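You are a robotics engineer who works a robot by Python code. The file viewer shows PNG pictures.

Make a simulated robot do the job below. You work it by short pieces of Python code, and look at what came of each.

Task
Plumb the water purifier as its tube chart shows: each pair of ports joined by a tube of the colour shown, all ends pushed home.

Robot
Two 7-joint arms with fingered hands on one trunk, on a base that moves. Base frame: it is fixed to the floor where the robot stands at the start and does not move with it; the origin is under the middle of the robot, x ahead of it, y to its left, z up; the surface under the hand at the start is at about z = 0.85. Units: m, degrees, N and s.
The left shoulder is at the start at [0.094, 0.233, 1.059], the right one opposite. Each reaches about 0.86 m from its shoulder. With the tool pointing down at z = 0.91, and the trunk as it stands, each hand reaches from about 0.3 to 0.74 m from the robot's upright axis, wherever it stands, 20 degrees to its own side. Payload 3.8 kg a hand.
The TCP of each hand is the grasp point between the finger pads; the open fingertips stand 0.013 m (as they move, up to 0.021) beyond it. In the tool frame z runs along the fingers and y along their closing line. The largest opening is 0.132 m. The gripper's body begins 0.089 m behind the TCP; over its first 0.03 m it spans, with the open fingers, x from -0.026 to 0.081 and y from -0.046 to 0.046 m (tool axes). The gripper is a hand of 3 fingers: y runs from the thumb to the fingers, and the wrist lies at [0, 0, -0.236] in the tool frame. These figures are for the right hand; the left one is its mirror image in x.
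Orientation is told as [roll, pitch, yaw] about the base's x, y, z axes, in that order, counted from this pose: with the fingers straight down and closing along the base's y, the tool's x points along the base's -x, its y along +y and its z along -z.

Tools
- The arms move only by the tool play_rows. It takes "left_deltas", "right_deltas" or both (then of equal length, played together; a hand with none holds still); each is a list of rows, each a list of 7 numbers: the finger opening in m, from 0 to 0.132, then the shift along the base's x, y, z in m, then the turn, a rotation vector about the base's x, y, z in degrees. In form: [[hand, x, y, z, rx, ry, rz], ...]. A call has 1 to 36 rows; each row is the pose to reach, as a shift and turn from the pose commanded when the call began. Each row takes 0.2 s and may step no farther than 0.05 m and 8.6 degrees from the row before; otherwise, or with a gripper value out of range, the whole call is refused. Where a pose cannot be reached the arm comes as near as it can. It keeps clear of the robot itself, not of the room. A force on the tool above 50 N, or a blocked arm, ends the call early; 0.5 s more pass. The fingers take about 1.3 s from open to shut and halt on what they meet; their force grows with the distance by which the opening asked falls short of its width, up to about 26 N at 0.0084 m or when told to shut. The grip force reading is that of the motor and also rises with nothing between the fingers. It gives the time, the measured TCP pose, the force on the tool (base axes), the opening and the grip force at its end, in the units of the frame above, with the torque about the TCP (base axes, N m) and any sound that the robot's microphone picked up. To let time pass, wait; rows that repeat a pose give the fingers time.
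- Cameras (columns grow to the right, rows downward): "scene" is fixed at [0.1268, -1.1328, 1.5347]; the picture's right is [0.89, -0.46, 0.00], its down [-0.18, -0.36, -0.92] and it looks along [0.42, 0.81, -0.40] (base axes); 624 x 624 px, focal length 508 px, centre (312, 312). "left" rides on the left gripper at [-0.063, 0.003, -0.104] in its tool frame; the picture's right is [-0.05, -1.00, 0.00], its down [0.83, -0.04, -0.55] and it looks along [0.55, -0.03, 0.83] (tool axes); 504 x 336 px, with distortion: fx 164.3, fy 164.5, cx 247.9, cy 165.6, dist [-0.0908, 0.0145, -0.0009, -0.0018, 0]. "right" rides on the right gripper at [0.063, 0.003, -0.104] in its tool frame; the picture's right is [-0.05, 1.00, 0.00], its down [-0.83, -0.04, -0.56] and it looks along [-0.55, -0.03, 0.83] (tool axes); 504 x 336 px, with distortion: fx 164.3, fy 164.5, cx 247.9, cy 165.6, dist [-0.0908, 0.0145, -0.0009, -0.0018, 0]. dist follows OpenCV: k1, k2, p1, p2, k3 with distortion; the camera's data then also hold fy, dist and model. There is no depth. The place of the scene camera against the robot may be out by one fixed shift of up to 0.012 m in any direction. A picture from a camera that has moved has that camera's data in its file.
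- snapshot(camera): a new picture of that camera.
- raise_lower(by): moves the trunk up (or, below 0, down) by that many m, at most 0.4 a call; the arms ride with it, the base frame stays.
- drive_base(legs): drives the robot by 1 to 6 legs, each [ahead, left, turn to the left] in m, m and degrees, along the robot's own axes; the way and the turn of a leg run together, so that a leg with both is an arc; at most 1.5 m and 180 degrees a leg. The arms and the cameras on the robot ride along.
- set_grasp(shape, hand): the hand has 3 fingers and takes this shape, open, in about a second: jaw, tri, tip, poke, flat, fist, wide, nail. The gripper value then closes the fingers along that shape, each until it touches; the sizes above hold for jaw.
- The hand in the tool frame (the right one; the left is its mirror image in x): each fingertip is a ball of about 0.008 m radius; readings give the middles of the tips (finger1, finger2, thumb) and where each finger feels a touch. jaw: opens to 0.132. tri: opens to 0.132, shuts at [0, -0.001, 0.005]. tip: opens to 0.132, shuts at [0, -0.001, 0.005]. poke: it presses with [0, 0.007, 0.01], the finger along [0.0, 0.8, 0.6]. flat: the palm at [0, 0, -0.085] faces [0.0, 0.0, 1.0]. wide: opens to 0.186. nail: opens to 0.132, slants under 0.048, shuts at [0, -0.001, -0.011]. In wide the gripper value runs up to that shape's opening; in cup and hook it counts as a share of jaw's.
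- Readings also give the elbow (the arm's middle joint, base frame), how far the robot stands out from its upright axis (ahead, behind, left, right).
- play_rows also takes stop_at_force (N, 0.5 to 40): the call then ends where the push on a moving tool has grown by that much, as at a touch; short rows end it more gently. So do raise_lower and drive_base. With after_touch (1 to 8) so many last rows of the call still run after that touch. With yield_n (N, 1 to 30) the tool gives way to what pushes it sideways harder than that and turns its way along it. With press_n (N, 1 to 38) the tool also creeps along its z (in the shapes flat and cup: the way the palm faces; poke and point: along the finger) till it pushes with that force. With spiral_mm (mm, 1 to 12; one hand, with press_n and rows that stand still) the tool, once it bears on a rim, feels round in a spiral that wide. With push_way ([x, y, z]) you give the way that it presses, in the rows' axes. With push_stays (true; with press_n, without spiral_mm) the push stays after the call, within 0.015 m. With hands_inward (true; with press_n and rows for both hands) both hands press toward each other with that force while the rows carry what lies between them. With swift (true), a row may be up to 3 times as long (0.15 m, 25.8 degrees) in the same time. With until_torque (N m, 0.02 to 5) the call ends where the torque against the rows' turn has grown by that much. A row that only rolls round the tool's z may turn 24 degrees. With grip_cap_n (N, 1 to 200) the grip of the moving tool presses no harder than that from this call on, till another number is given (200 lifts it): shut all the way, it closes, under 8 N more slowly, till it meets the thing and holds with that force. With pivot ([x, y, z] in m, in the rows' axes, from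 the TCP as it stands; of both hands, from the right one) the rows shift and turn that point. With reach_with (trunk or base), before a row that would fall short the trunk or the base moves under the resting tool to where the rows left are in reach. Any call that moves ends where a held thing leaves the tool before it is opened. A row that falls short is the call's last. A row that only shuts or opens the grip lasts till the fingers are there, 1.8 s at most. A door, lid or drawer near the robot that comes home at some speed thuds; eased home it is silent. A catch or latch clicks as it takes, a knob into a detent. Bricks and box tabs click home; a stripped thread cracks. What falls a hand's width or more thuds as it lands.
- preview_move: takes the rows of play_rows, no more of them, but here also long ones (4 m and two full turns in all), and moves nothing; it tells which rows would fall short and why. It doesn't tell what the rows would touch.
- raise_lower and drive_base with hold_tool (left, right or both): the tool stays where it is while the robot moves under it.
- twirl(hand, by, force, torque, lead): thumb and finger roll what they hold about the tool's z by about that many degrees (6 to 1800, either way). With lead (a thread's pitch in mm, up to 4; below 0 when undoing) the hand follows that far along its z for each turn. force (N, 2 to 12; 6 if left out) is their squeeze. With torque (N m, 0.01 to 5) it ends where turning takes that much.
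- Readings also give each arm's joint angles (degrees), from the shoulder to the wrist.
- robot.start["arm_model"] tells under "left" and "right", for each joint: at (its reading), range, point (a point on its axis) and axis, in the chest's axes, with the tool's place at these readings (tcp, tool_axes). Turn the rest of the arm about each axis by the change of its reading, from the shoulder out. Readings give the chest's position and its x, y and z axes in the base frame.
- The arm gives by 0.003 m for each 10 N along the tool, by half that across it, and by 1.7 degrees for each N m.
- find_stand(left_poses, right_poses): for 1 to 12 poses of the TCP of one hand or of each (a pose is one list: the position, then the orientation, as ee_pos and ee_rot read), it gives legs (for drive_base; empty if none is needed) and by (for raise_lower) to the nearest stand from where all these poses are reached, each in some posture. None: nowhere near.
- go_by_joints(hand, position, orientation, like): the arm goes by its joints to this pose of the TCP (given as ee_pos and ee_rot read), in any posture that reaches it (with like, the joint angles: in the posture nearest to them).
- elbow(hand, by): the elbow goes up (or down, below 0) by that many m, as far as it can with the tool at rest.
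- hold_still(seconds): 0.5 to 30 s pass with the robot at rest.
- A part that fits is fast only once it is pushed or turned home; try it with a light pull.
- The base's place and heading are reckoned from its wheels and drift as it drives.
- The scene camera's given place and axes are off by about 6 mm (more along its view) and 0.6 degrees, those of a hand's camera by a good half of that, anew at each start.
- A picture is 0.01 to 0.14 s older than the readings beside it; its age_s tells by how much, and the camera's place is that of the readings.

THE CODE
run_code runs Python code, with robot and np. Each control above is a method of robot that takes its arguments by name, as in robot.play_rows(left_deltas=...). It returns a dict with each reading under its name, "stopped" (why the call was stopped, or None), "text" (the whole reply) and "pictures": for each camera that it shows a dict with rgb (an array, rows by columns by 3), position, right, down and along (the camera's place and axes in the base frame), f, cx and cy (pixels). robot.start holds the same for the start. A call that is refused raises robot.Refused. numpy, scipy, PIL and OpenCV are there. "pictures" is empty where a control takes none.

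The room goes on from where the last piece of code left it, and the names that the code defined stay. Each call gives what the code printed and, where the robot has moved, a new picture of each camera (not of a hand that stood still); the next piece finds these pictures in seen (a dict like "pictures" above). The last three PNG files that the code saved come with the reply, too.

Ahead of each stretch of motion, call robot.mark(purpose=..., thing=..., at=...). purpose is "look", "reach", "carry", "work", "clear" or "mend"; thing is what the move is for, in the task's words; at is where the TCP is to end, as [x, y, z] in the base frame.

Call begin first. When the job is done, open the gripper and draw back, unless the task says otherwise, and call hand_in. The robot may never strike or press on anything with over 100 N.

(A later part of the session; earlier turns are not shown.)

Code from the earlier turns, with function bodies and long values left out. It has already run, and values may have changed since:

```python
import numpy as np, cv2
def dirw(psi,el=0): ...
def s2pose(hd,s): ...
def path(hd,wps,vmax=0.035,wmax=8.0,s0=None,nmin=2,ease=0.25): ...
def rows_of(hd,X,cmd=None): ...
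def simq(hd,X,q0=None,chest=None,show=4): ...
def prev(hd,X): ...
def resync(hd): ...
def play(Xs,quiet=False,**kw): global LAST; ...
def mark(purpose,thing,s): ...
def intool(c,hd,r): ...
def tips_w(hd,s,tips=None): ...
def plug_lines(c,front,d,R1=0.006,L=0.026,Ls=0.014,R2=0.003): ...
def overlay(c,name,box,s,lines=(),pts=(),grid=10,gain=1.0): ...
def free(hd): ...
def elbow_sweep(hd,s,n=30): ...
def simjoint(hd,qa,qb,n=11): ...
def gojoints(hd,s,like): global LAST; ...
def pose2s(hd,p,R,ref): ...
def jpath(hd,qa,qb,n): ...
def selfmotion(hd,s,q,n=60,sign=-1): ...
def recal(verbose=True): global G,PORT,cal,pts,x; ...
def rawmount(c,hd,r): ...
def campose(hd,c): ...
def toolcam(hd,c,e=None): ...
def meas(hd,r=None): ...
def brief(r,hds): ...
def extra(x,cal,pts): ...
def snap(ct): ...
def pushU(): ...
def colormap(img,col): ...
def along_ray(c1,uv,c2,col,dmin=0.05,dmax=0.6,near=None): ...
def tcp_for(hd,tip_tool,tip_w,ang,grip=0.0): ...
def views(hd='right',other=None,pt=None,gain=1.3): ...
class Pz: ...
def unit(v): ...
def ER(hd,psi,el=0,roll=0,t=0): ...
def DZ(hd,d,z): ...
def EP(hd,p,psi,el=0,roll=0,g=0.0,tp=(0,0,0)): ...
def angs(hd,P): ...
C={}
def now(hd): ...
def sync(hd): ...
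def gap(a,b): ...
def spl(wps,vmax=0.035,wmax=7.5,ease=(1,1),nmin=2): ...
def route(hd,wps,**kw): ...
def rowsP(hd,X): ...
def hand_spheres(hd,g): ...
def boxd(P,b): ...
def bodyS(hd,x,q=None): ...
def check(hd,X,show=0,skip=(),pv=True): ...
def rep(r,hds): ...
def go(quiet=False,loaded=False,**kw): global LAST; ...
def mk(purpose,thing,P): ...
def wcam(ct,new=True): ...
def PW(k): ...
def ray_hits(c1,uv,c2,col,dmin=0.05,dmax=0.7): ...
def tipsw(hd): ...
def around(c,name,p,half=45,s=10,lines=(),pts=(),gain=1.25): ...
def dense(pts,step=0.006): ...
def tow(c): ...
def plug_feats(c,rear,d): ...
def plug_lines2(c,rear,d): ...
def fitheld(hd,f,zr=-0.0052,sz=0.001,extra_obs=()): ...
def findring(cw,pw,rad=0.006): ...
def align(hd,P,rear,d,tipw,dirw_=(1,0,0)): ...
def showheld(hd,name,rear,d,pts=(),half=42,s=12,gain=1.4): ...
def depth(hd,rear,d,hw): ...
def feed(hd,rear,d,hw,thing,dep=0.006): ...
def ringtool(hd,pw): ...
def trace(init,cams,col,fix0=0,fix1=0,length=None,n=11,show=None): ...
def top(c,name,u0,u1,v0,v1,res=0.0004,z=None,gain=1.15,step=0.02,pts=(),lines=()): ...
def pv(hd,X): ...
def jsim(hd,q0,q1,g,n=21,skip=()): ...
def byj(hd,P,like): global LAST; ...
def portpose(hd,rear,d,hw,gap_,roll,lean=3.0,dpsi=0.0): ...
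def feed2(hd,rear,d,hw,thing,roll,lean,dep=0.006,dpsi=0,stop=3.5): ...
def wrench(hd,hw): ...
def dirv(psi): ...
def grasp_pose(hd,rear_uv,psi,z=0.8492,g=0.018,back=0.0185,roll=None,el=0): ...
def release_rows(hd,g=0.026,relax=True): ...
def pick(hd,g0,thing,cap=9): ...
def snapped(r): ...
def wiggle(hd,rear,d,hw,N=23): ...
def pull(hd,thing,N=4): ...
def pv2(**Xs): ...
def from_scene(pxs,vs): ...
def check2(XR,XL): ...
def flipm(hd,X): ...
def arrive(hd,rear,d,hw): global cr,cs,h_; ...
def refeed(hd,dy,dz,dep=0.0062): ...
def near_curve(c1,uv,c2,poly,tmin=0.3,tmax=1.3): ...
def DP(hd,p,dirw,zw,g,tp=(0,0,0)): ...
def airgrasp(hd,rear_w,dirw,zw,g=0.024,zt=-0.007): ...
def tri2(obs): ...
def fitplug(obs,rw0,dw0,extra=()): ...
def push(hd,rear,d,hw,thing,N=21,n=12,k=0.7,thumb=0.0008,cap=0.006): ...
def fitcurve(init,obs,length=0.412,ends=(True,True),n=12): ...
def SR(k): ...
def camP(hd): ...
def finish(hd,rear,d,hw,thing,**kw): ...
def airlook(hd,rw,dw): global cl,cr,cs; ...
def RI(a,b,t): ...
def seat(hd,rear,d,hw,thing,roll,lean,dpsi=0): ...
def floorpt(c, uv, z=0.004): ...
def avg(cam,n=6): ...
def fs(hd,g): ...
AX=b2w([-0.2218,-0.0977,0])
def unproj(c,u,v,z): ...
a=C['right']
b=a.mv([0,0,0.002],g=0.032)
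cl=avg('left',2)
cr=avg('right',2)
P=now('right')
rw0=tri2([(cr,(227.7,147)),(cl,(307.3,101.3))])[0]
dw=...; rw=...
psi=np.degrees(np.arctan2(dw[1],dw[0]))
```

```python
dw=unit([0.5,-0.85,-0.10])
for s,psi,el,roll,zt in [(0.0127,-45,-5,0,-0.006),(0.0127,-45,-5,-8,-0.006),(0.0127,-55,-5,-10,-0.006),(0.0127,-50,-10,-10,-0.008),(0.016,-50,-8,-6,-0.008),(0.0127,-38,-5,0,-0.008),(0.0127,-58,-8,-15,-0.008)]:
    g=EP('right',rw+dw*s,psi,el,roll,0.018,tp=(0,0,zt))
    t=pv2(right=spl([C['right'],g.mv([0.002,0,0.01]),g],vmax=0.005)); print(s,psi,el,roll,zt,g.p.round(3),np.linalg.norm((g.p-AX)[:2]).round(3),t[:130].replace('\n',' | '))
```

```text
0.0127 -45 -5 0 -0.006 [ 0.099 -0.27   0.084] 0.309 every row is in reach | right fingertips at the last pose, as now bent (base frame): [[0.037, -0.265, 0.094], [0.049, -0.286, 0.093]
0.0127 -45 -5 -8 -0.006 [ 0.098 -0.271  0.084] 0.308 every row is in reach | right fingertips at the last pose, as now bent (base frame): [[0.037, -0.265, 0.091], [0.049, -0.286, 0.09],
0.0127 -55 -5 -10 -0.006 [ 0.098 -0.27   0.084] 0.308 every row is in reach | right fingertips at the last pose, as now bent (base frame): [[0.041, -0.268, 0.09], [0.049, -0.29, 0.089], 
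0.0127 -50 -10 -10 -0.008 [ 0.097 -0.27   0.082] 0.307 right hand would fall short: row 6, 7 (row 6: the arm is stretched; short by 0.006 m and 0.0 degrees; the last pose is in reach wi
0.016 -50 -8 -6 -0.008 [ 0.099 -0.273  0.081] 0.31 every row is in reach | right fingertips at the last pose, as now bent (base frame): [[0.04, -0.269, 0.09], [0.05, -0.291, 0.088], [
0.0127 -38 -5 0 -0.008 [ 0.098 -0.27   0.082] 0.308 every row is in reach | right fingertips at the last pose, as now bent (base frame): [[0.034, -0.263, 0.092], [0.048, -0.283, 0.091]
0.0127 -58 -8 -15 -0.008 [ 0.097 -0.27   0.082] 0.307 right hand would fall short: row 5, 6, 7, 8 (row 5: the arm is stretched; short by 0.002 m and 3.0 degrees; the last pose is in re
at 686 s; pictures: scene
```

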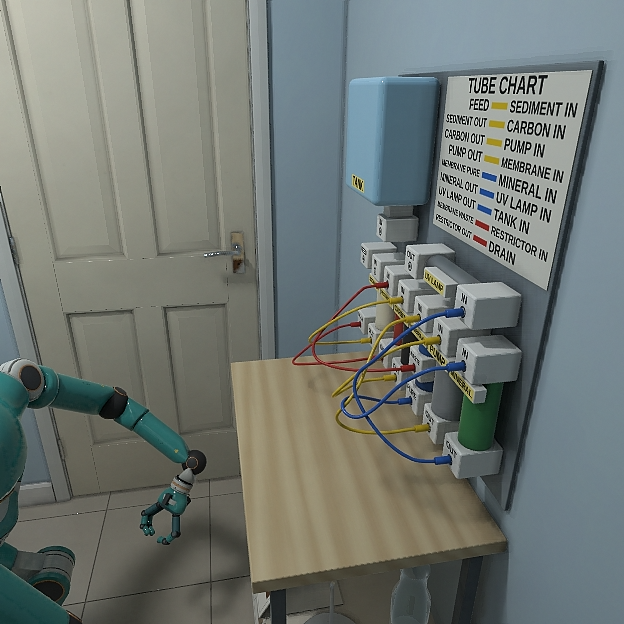

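```python
g0=EP('right',rw+dw*0.0127,-49,-5,-4,0.024,tp=(0,0,-0.007))
X=spl([C['right'],Pz([g0.p[0],g0.p[1],0.0935],g0.R,0.024),g0],vmax=0.005)
print(pv2(right=X)[:100])
mk('mend','fallen blue tube',g0)
r=go(right=X,loaded=True)
cr=avg('right',2); around(cr,'b.png',rw+dw*0.012,(45,40),10,plug_lines2(cr,rw,dw),tipsw('right'),2.0); print((now('right').tool(rw+dw*0.0127)*1000).round(1))
```

```text
every row is in reach
right fingertips at the last pose, as now bent (base frame): [[0.039, -0.266, 
right t 691.9 p [ 0.098  -0.271   0.0805] ang [-48.8  -4.7  -4. ] err [-0.3 -0.8 -2.1] F [0.7 0.8 0.5] Fm  w 0.0244 gf 0.0 q [68, 11, -115, 30, 80, -25, 17]
  >> stops so far: 1
[ 0.6  0.3 -9.1]
at 696 s; pictures: scene, right, b.png
```

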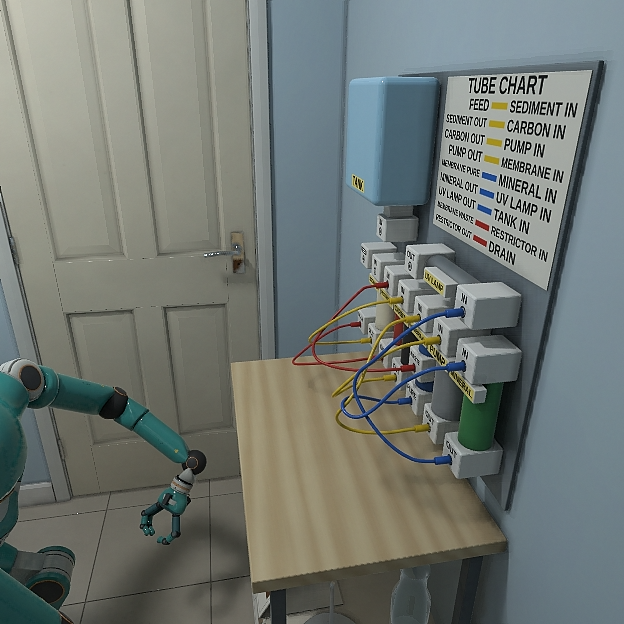

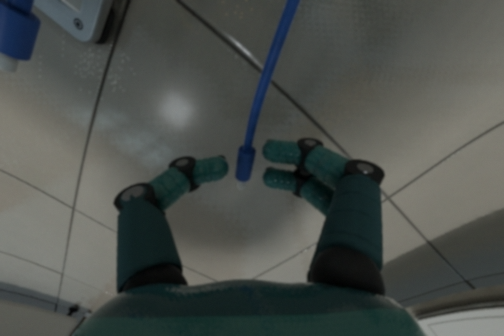

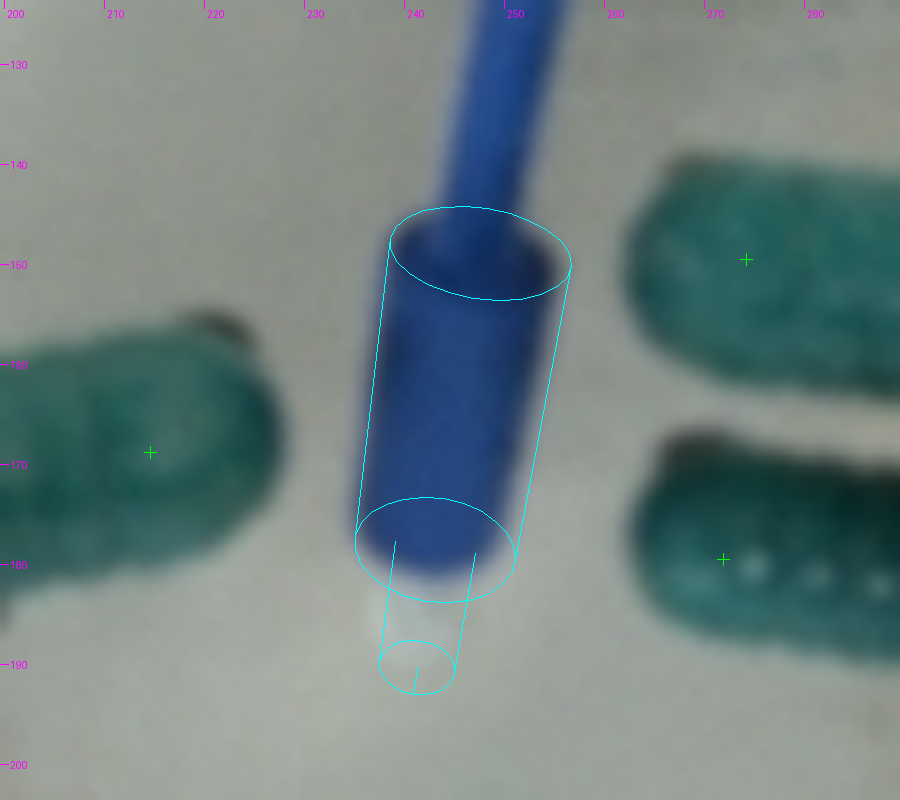

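```python
a=C['right']
r=go(right=[a.mv([0,0,0],g=0.012),a.mv([0,0,0],g=0),a.mv([0,0,0],g=0)],grip_cap_n=9,loaded=True); C['right'].g=0
cl=avg('left',2); cr=avg('right',2); overlay(cr,'b.png',(200,120,290,210),10,gain=2.2)
top(cl,'a.png',-0.18,0.16,-0.36,0.06,0.0004,z=0.09,gain=1.7,step=0.05)
```

```text
right t 701.1 p [ 0.0964 -0.2683  0.0834] ang [-48.9  -5.2  -4.2] err [-1.9  1.8  0.8] F [-0.4 -0.  -0.1] Fm [0.2 0.1 0.1] w 0.0084 gf 6.2 q [68, 10, -114, 29, 81, -25, 15]
   tips [[0.0122, 0.0118, -0.0107], [-0.0126, 0.0098, -0.0127], [0.0001, -0.0132, -0.0123]] touch [[0.009, 0.0057, -0.0051], [-0.0076, 0.0052, -0.0037], [-0.0022, -0.0067, -0.0035]]
  >> stops so far: 1
at 705 s; pictures: scene, right, b.png, a.png
```

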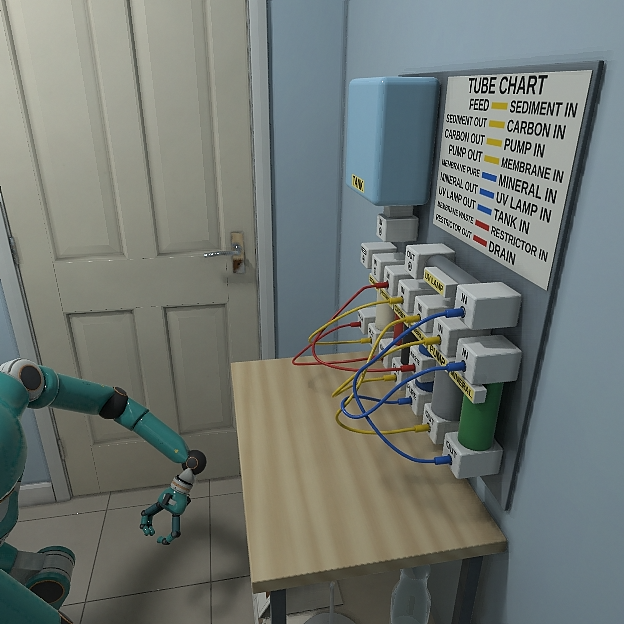

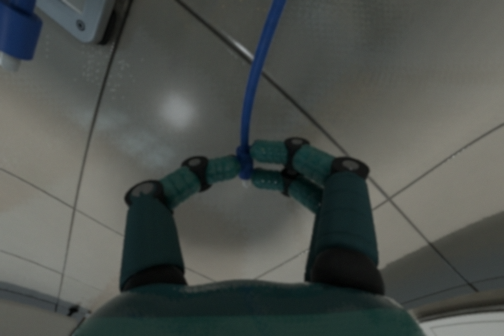

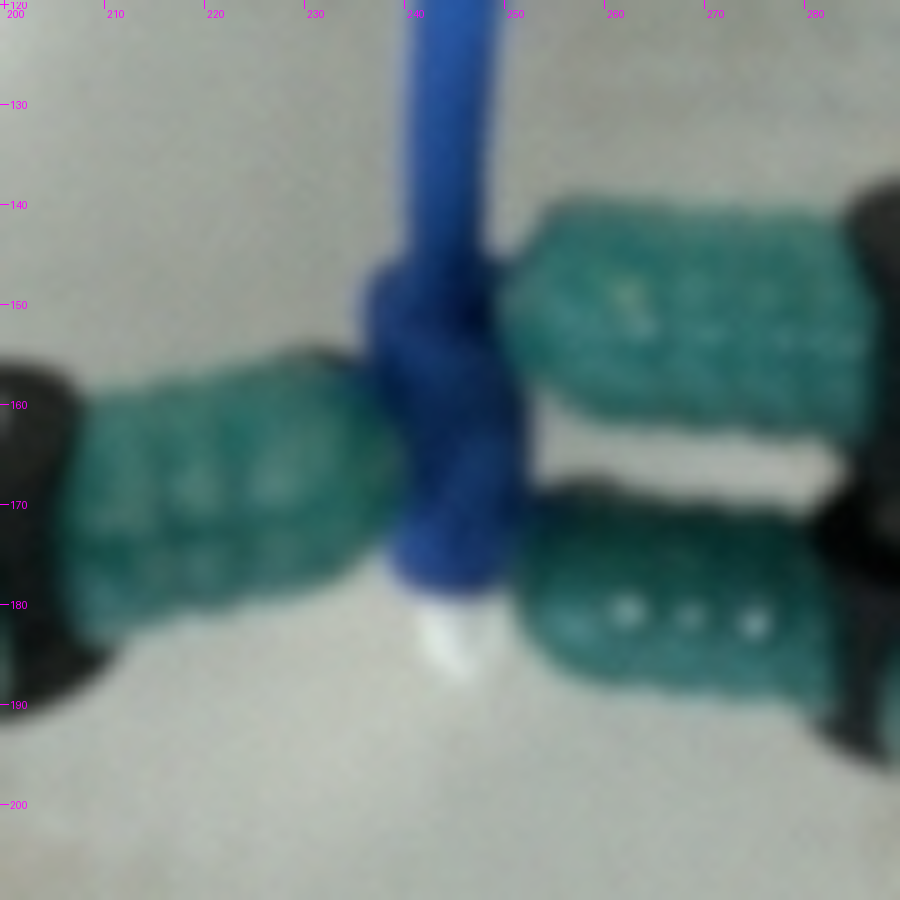

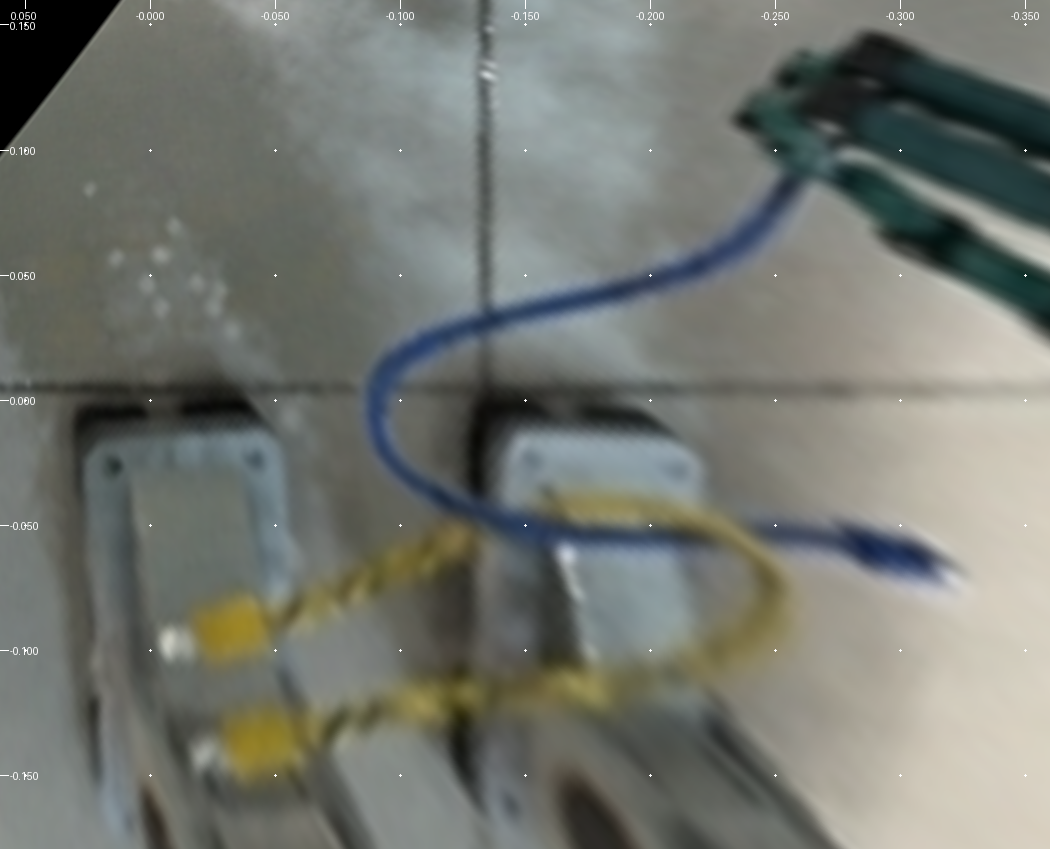

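```python
a=now('right'); a.g=0; C['right']=a
b=EP('right',[0.075,-0.41,0.102],-72,-3,0,0)
X=spl([a,EP('right',[0.096,-0.29,0.097],-53,-4,-3,0),b],vmax=0.012)
print(pv2(right=X)[:100])
mk('mend','fallen blue and yellow tubes',b)
r=go(right=X,loaded=True); C['right'].g=0
cl=avg('left',2); cr=avg('right',2)
top(cl,'a.png',-0.2,0.18,-0.5,0.04,0.0005,z=0.09,gain=1.7,step=0.05)
```

```text
every row is in reach
right fingertips at the last pose, as now bent (base frame): [[-0.026, -0.405,
right t 712.0 p [ 0.0761 -0.4115  0.1009] ang [-72.   -3.    0.1] err [ 1.1 -1.5 -1.1] F [-0.1 -0.   0. ] Fm  w 0.0064 gf 9.1 q [64, 36, -110, 57, 34, -18, 74]
   tips [[0.012, 0.0114, -0.0106], [-0.0121, 0.0118, -0.0099], [-0.0001, -0.0113, -0.0118]] touch [[0.0086, 0.0062, -0.0042], [-0.0073, 0.0046, -0.0029], [0.0019, -0.0065, -0.0032]]
  >> stops so far: 1
at 712 s; pictures: scene, right, a.png
```

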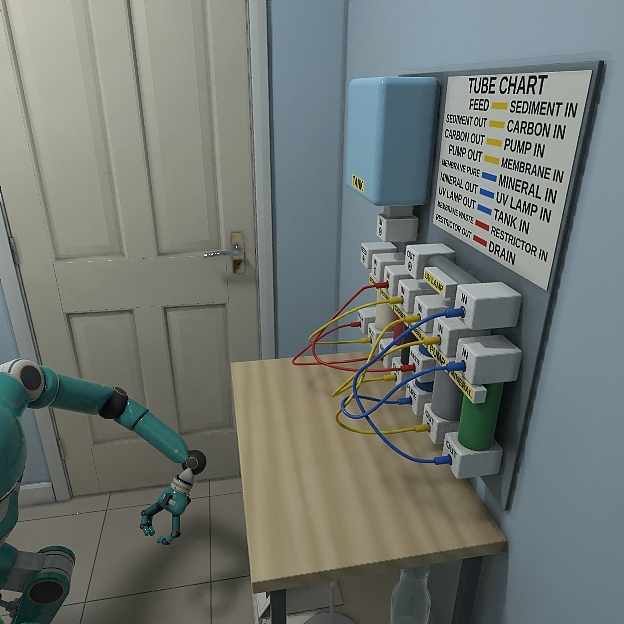

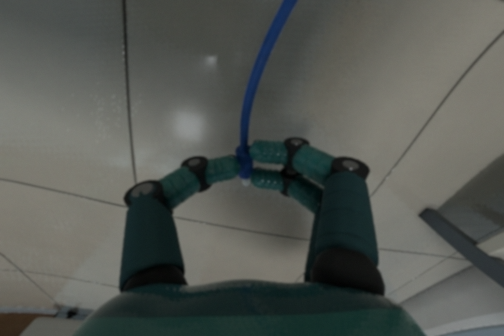

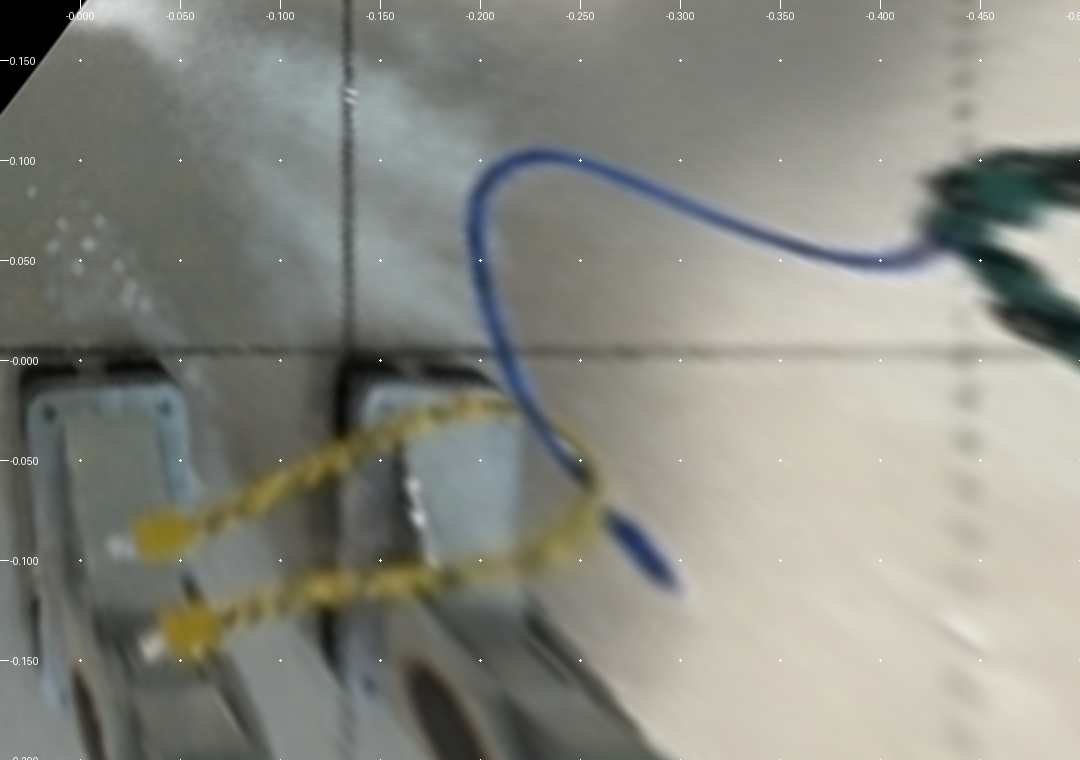

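```python
a=C['right']; a.g=0
b=EP('right',[0.10,-0.56,0.115],-70,14,0,0); c_=EP('right',[0.15,-0.68,0.185],-66,26,0,0)
X=spl([a,b,c_],vmax=0.012)
print(len(X),pv2(right=X)[:200]); n=int(np.argmin([np.linalg.norm(x.p-b.p) for x in X]))+1
mk('mend','fallen blue and yellow tubes',c_); Xp=X
r=go(right=X[:n],loaded=True); C['right'].g=0
cl=avg('left',2); cr=avg('right',2)
top(cl,'a.png',-0.2,0.2,-0.6,0.0,0.00055,z=0.09,gain=1.7,step=0.05)
```

```text
27 every row is in reach
right fingertips at the last pose, as now bent (base frame): [[-0.03, -0.68, 0.188], [-0.028, -0.702, 0.199], [-0.052, -0.694, 0.194]]
right t 715.4 p [ 0.1027 -0.5674  0.1144] ang [-70.1  14.5   0.1] err [ 1.3 -1.9 -1.6] F [-0.9  0.6 -0.6] Fm  w 0.0056 gf 8.1 q [60, 44, -106, 54, 23, -26, 75]
   tips [[0.012, 0.0114, -0.0106], [-0.0111, 0.0102, -0.0112], [-0.0004, -0.0129, -0.0121]] touch [[0.0079, 0.0066, -0.004], [-0.0075, 0.0044, -0.0027], [0.0022, -0.0072, -0.0034]]
  >> stops so far: 1
at 716 s; pictures: scene, right, a.png
```

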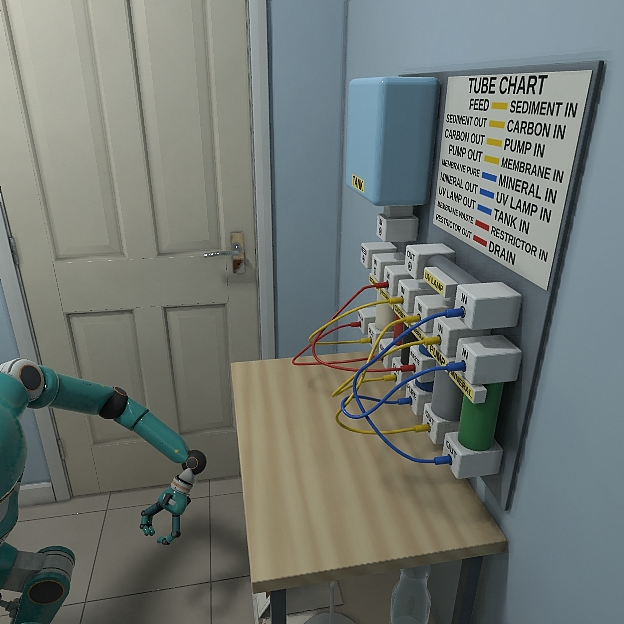

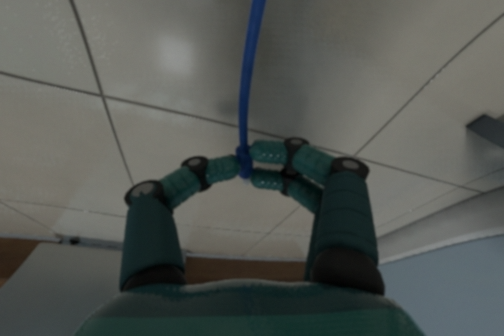

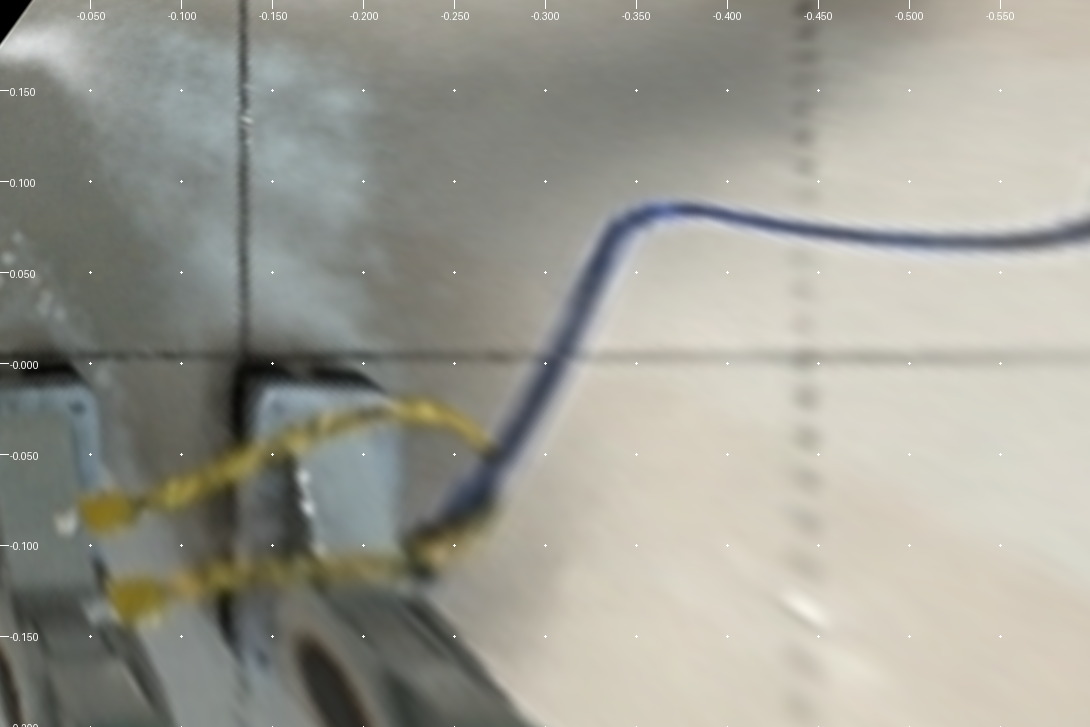

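```python
overlay(cl,'c.png',(205,70,305,140),11,gain=2.0)
r=go(right=Xp[n:],loaded=True); C['right'].g=0
cl=avg('left',2); cr=avg('right',2)
top(cl,'a.png',-0.2,0.2,-0.6,0.0,0.00055,z=0.09,gain=1.7,step=0.05); overlay(cl,'b.png',(205,70,325,150),9,gain=2.0)
```

```text
right t 718.6 p [ 0.151  -0.6804  0.1832] ang [-66.4  25.9   0.2] err [ 1.  -0.4 -1.8] F [-0.2 -0.7 -0.3] Fm  w 0.0056 gf 9.1 q [63, 58, -107, 63, 17, -33, 74]
   tips [[0.012, 0.0123, -0.0101], [-0.0118, 0.0109, -0.0101], [0.0005, -0.0118, -0.0123]] touch [[0.0082, 0.0061, -0.0029], [-0.0068, 0.0061, -0.0021], [0.0017, -0.0062, -0.0036]]
  >> stops so far: 1
at 722 s; pictures: scene, right, c.png, a.png, b.png
```

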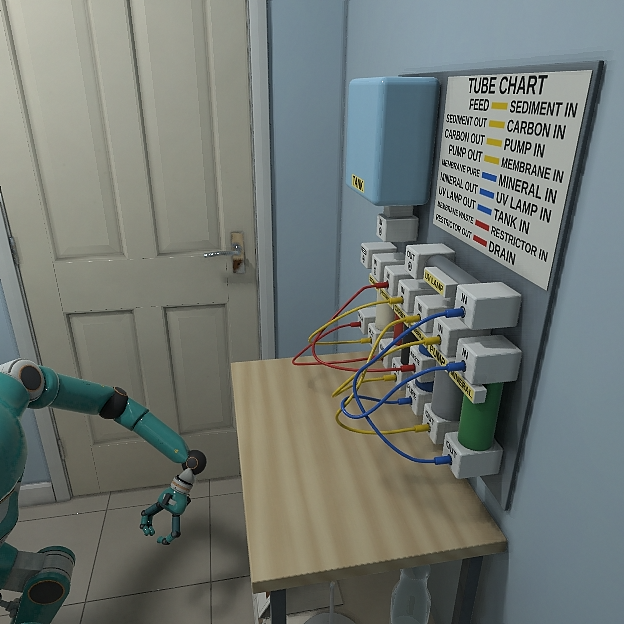

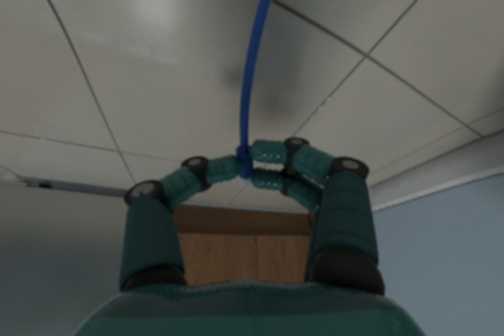

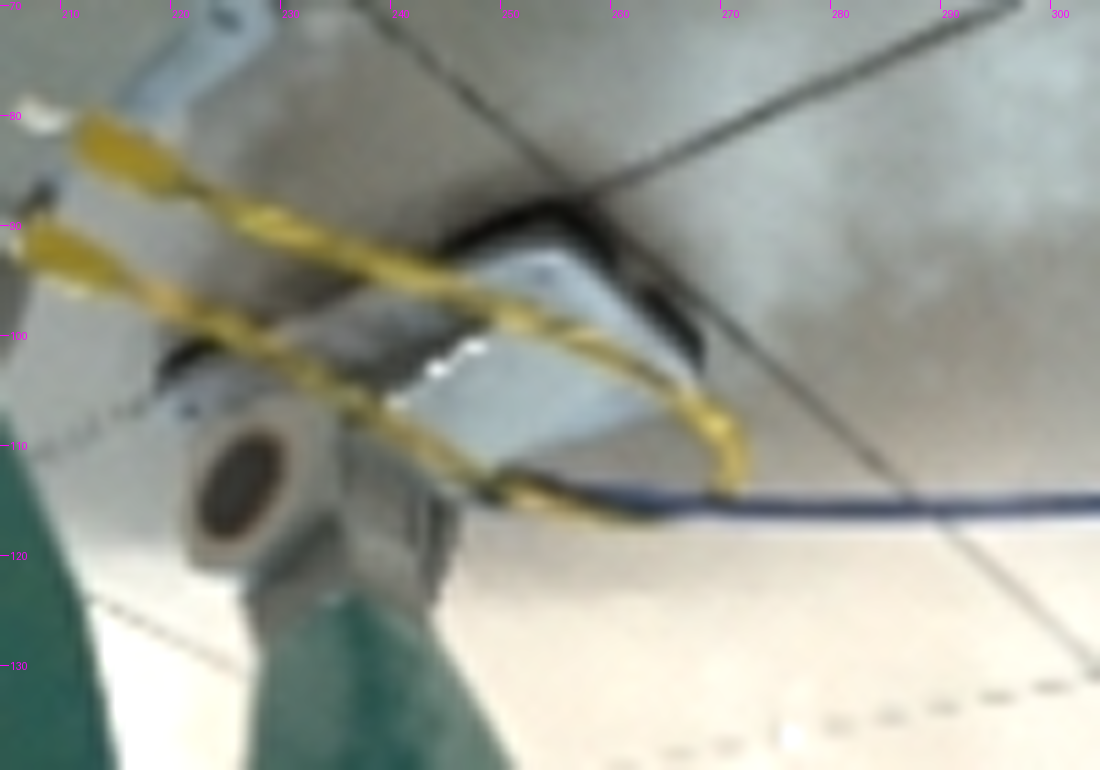

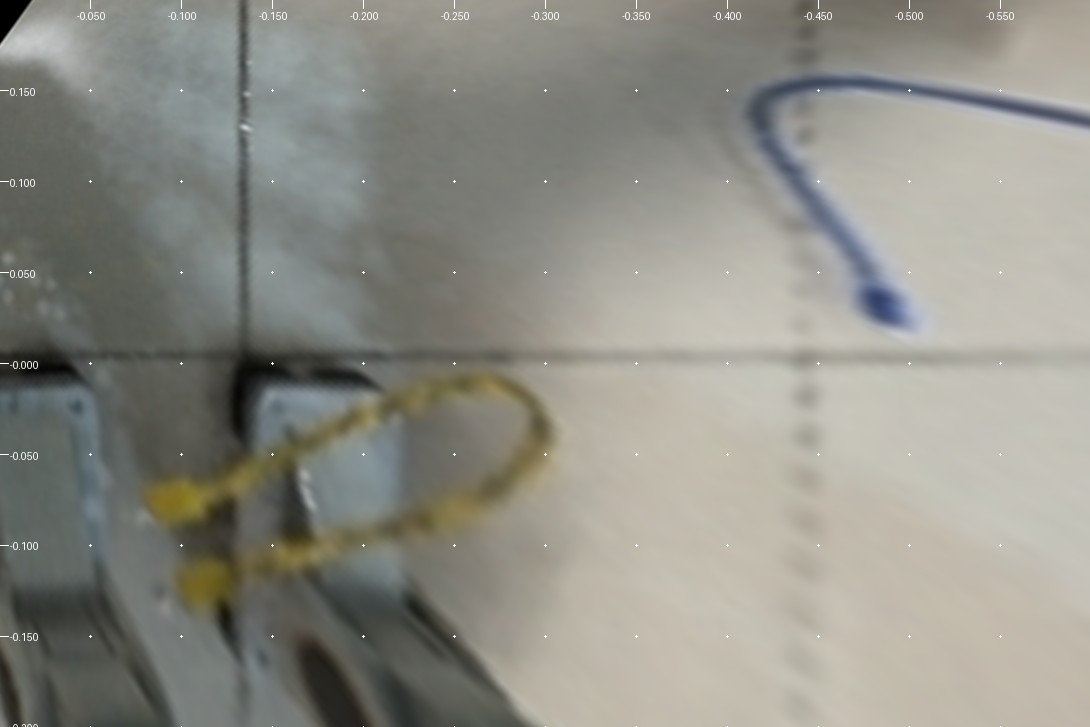

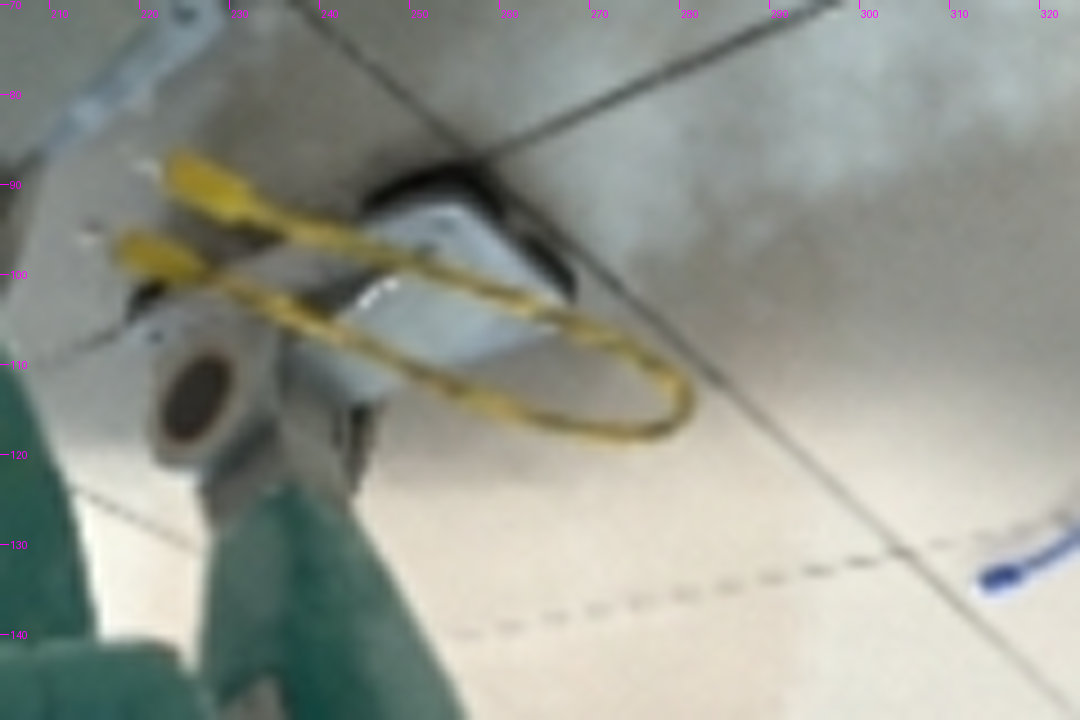

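```python
cr=avg('right',3); cl=avg('left',4); overlay(cr,'b.png',(225,135,268,197),16,gain=2.4)
rear,d=fitheld('right',[(243.3,152.8),(245.4,179.2),(246,187.5)],zr=-0.0055)
showheld('right','c.png',rear,d,half=32,s=14,gain=2.2)
top(cl,'a.png',-0.16,0.04,-0.36,-0.04,0.0003,z=0.088,gain=1.7,step=0.02)
tipT=rear+d*(0.0409-0.003)
for el in (-25,-30,-35,-45):
    R=EP('right',[0,0,0],-90,el,0).R
    print(el,'tip bottom',round(-(R@tipT)[2]*1000+3,1),'nail',round(-(R@np.array([-0.017,0.004,-0.0023]))[2]*1000,1),'ball',round(-(R@np.array([-0.012,0.011,-0.011]))[2]*1000+8,1))
```

```text
held: rear [12.2 -0.6 -5.5] yaw,pitch [-0.4  9.1] tip [-28.2  -0.8   1. ] res [ 0.  -0.  -0.1  0.   0.   0.   0.   0.8]
-25 tip bottom 14.2 nail 5.1 ball 3.1
-30 tip bottom 16.1 nail 6.5 ball 4.5
-35 tip bottom 17.9 nail 7.9 ball 5.9
-45 tip bottom 21.2 nail 10.4 ball 8.7
at 729 s; pictures: b.png, c.png, a.png
```

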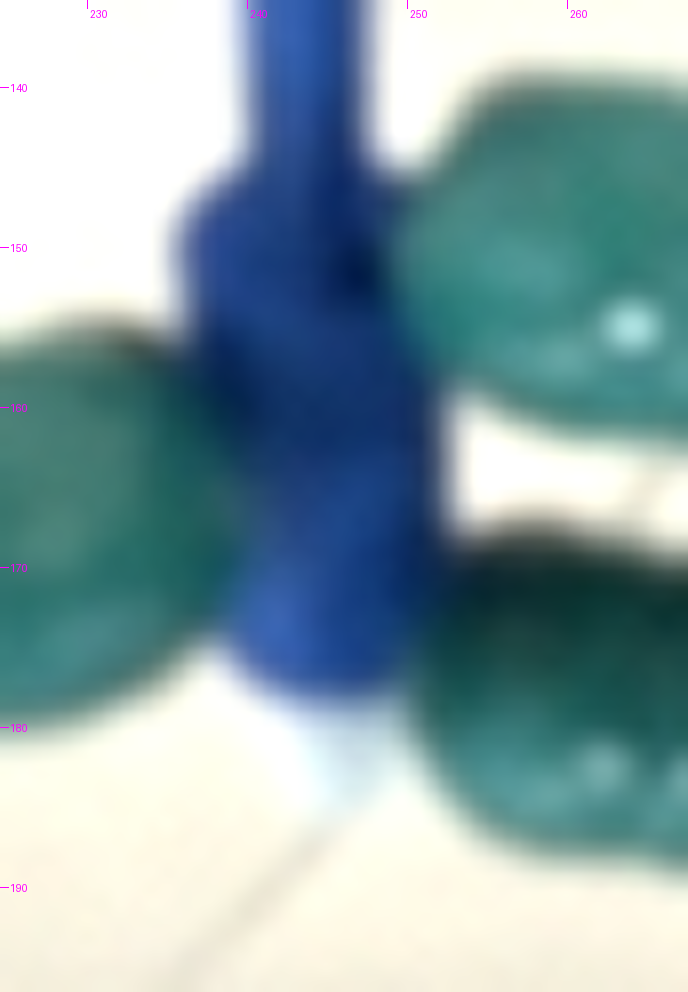

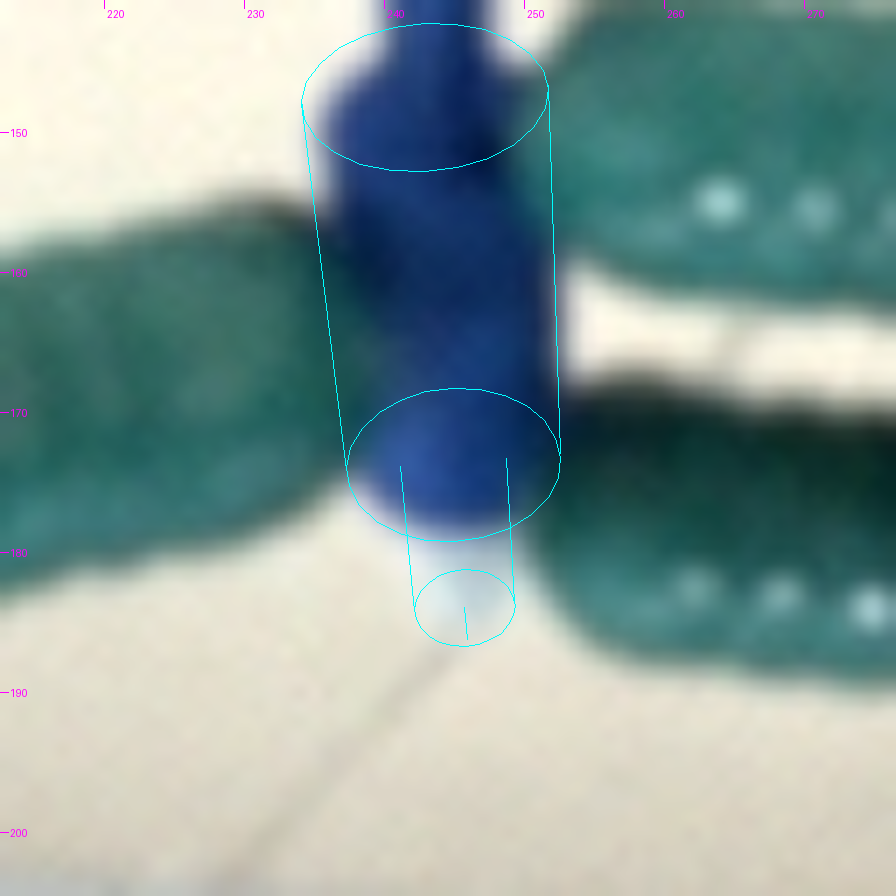

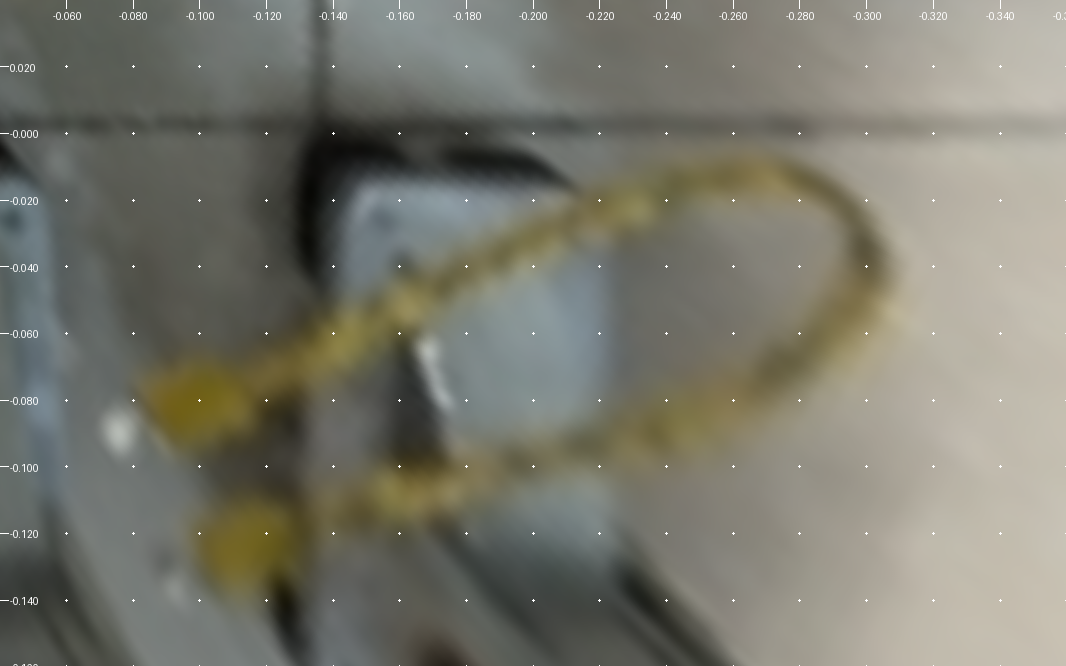

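```python
tipT=np.array([-0.026,-0.0008,0.0012])
a=C['right']; a.g=0
t0=np.array([-0.036,-0.280,0.0892]); t1=t0+dirv(-48)*0.16
for psi,el,roll in [(-60,-30,0),(-60,-40,0),(-45,-35,0),(-75,-40,0),(-75,-50,0),(-90,-40,-15),(-110,-30,-25),(-30,-35,15)]:
    g0=EP('right',t0,psi,el,roll,0,tp=tipT); g1=EP('right',t1,psi,el,roll,0,tp=tipT)
    X=spl([a,g0.mv(dirv(-55)*0.12+[0,0,0.07]),g0.mv([0,0,0.015]),g0],vmax=0.035)+spl([g0,g1],vmax=0.03)
    t=pv2(right=X); print(psi,el,roll,len(X),'wrist',g0.at([0,0,-0.236]).round(2),t[:t.find('right fingertips')][:150].replace('\n',' | '))
```

```text
-60 -30 0 25 wrist [ 0.01 -0.36  0.31] every row is in reach | 
-60 -40 0 24 wrist [ 0.03 -0.39  0.29] right hand would fall short: row 21, 22, 23, 24 (row 21: the arm is stretched; short by 0.026 m and 0.0 degrees; the last pose is in reach with the tr
-45 -35 0 24 wrist [ 0.05 -0.36  0.3 ] right hand would fall short: row 22, 23, 24 (row 22: the arm is stretched; short by 0.018 m and 0.0 degrees; the last pose is in reach with the trunk 
-75 -40 0 24 wrist [-0.   -0.41  0.29] right hand would fall short: row 22, 23, 24 (row 22: the arm is stretched; short by 0.027 m and 0.0 degrees; the last pose is in reach with the trunk 
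-75 -50 0 25 wrist [ 0.01 -0.44  0.26] right hand would fall short: row 17, 18, 19, 20, 21, 22, 23, 24, 25 (row 17: the arm is stretched; short by 0.01 m and 0.0 degrees; the last pose is i
-90 -40 -15 24 wrist [ 0.03 -0.41  0.28] right hand would fall short: row 20, 21, 22, 23, 24 (row 20: the arm is stretched; short by 0.025 m and 0.0 degrees; the last pose is in reach with th
-110 -30 -25 24 wrist [ 0.03 -0.39  0.29] right hand would fall short: row 16, 17, 18, 19, 20, 21, 22, 23, 24 (row 16: the arm would meet the robot's body; short by 0.007 m and 0.0 degrees; th
-30 -35 15 24 wrist [ 0.03 -0.39  0.29] right hand would fall short: row 21, 22, 23, 24 (row 21: the arm is stretched; short by 0.008 m and 0.0 degrees; the last pose is in reach with the tr
at 735 s; pictures: scene
```

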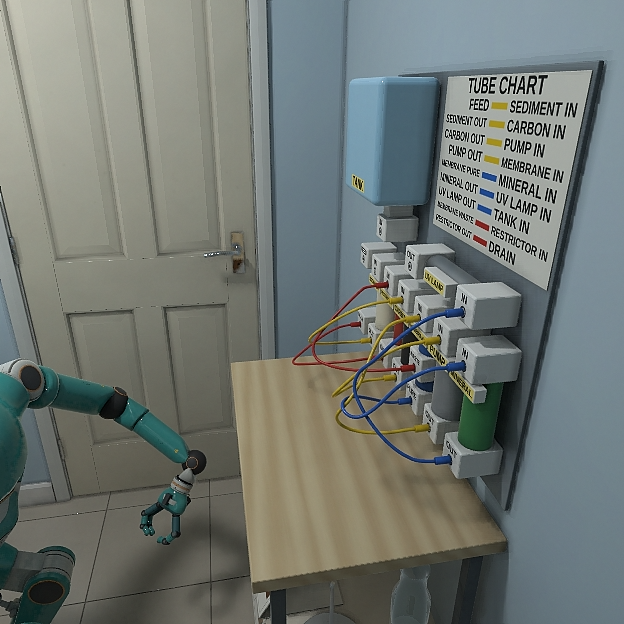

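```python
for psi,el,roll in [(-75,-28,0),(-75,-28,-5),(-85,-28,-6),(-85,-28,-12),(-70,-30,-4),(-95,-25,-12)]:
    g0=EP('right',t0,psi,el,roll,0,tp=tipT); g1=EP('right',t1,psi,-24,0,0,tp=tipT)
    X=spl([a,g0.mv(dirv(-35)*0.14+[0,0,0.09]),g0.mv([0,0,0.015]),g0],vmax=0.035)+spl([g0,g1],vmax=0.03)
    t=pv2(right=X); print(psi,el,roll,len(X),'wrist',g0.at([0,0,-0.236]).round(2),t[:t.find('right fingertips')][:150].replace('\n',' | '))
```

```text
-75 -28 0 26 wrist [-0.01 -0.37  0.31] every row is in reach | 
-75 -28 -5 26 wrist [ 0.01 -0.36  0.31] every row is in reach | 
-85 -28 -6 26 wrist [-0.   -0.37  0.31] every row is in reach | 
-85 -28 -12 26 wrist [ 0.02 -0.36  0.31] every row is in reach | 
-70 -30 -4 26 wrist [ 0.01 -0.36  0.31] every row is in reach | 
-95 -25 -12 26 wrist [ 0.01 -0.36  0.31] every row is in reach |
at 740 s; pictures: scene
```

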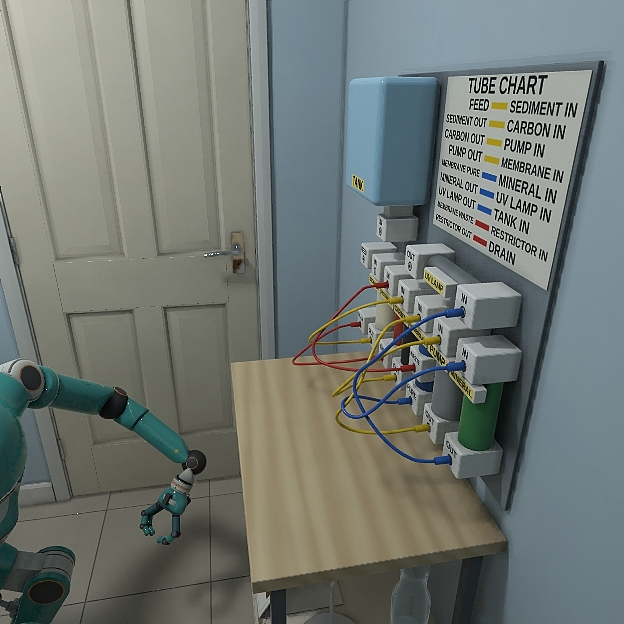

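```python
g0=EP('right',t0,-86,-29,-3,0,tp=tipT); hv=g0.mv([0,0,0.02])
w1=EP('right',[0.12,-0.50,0.23],-76,0,0,0); w2=Pz(g0.p+dirv(-30)*0.10+[0,0,0.075],RI(w1,g0,0.8),0)
X=spl([a,w1,w2,hv],vmax=0.022)
print(len(X),pv2(right=X+[g0])[:100])
mk('mend','fallen yellow tube',hv)
r=go(right=X,loaded=True); C['right'].g=0
cl=avg('left',2); cr=avg('right',2); P=now('right')
top(cl,'a.png',-0.2,0.2,-0.5,0.0,0.0005,z=0.088,gain=1.7,step=0.05); top(cr,'b.png',-0.12,0.04,-0.36,-0.18,0.0002,z=0.088,gain=1.9,step=0.02,pts=[P.at(tipT)])
```

```text
26 every row is in reach
right fingertips at the last pose, as now bent (base frame): [[-0.092, -0.238,
right t 749.6 p [-0.036  -0.2592  0.1212] ang [-86.2 -28.8  -2.7] err [ 0.7 -1.4 -1.6] F [ 0.2 -1.1  0.2] Fm  w 0.0061 gf 9.1 q [49, 33, -94, 62, 28, -4, 76]
   tips [[0.0117, 0.0126, -0.0112], [-0.0118, 0.0109, -0.0101], [0.0005, -0.0118, -0.0123]] touch [[0.0082, 0.0063, -0.004], [-0.0073, 0.0051, -0.0028], [0.0032, -0.0066, -0.0037]]
  >> stops so far: 1
at 754 s; pictures: scene, right, a.png, b.png
```

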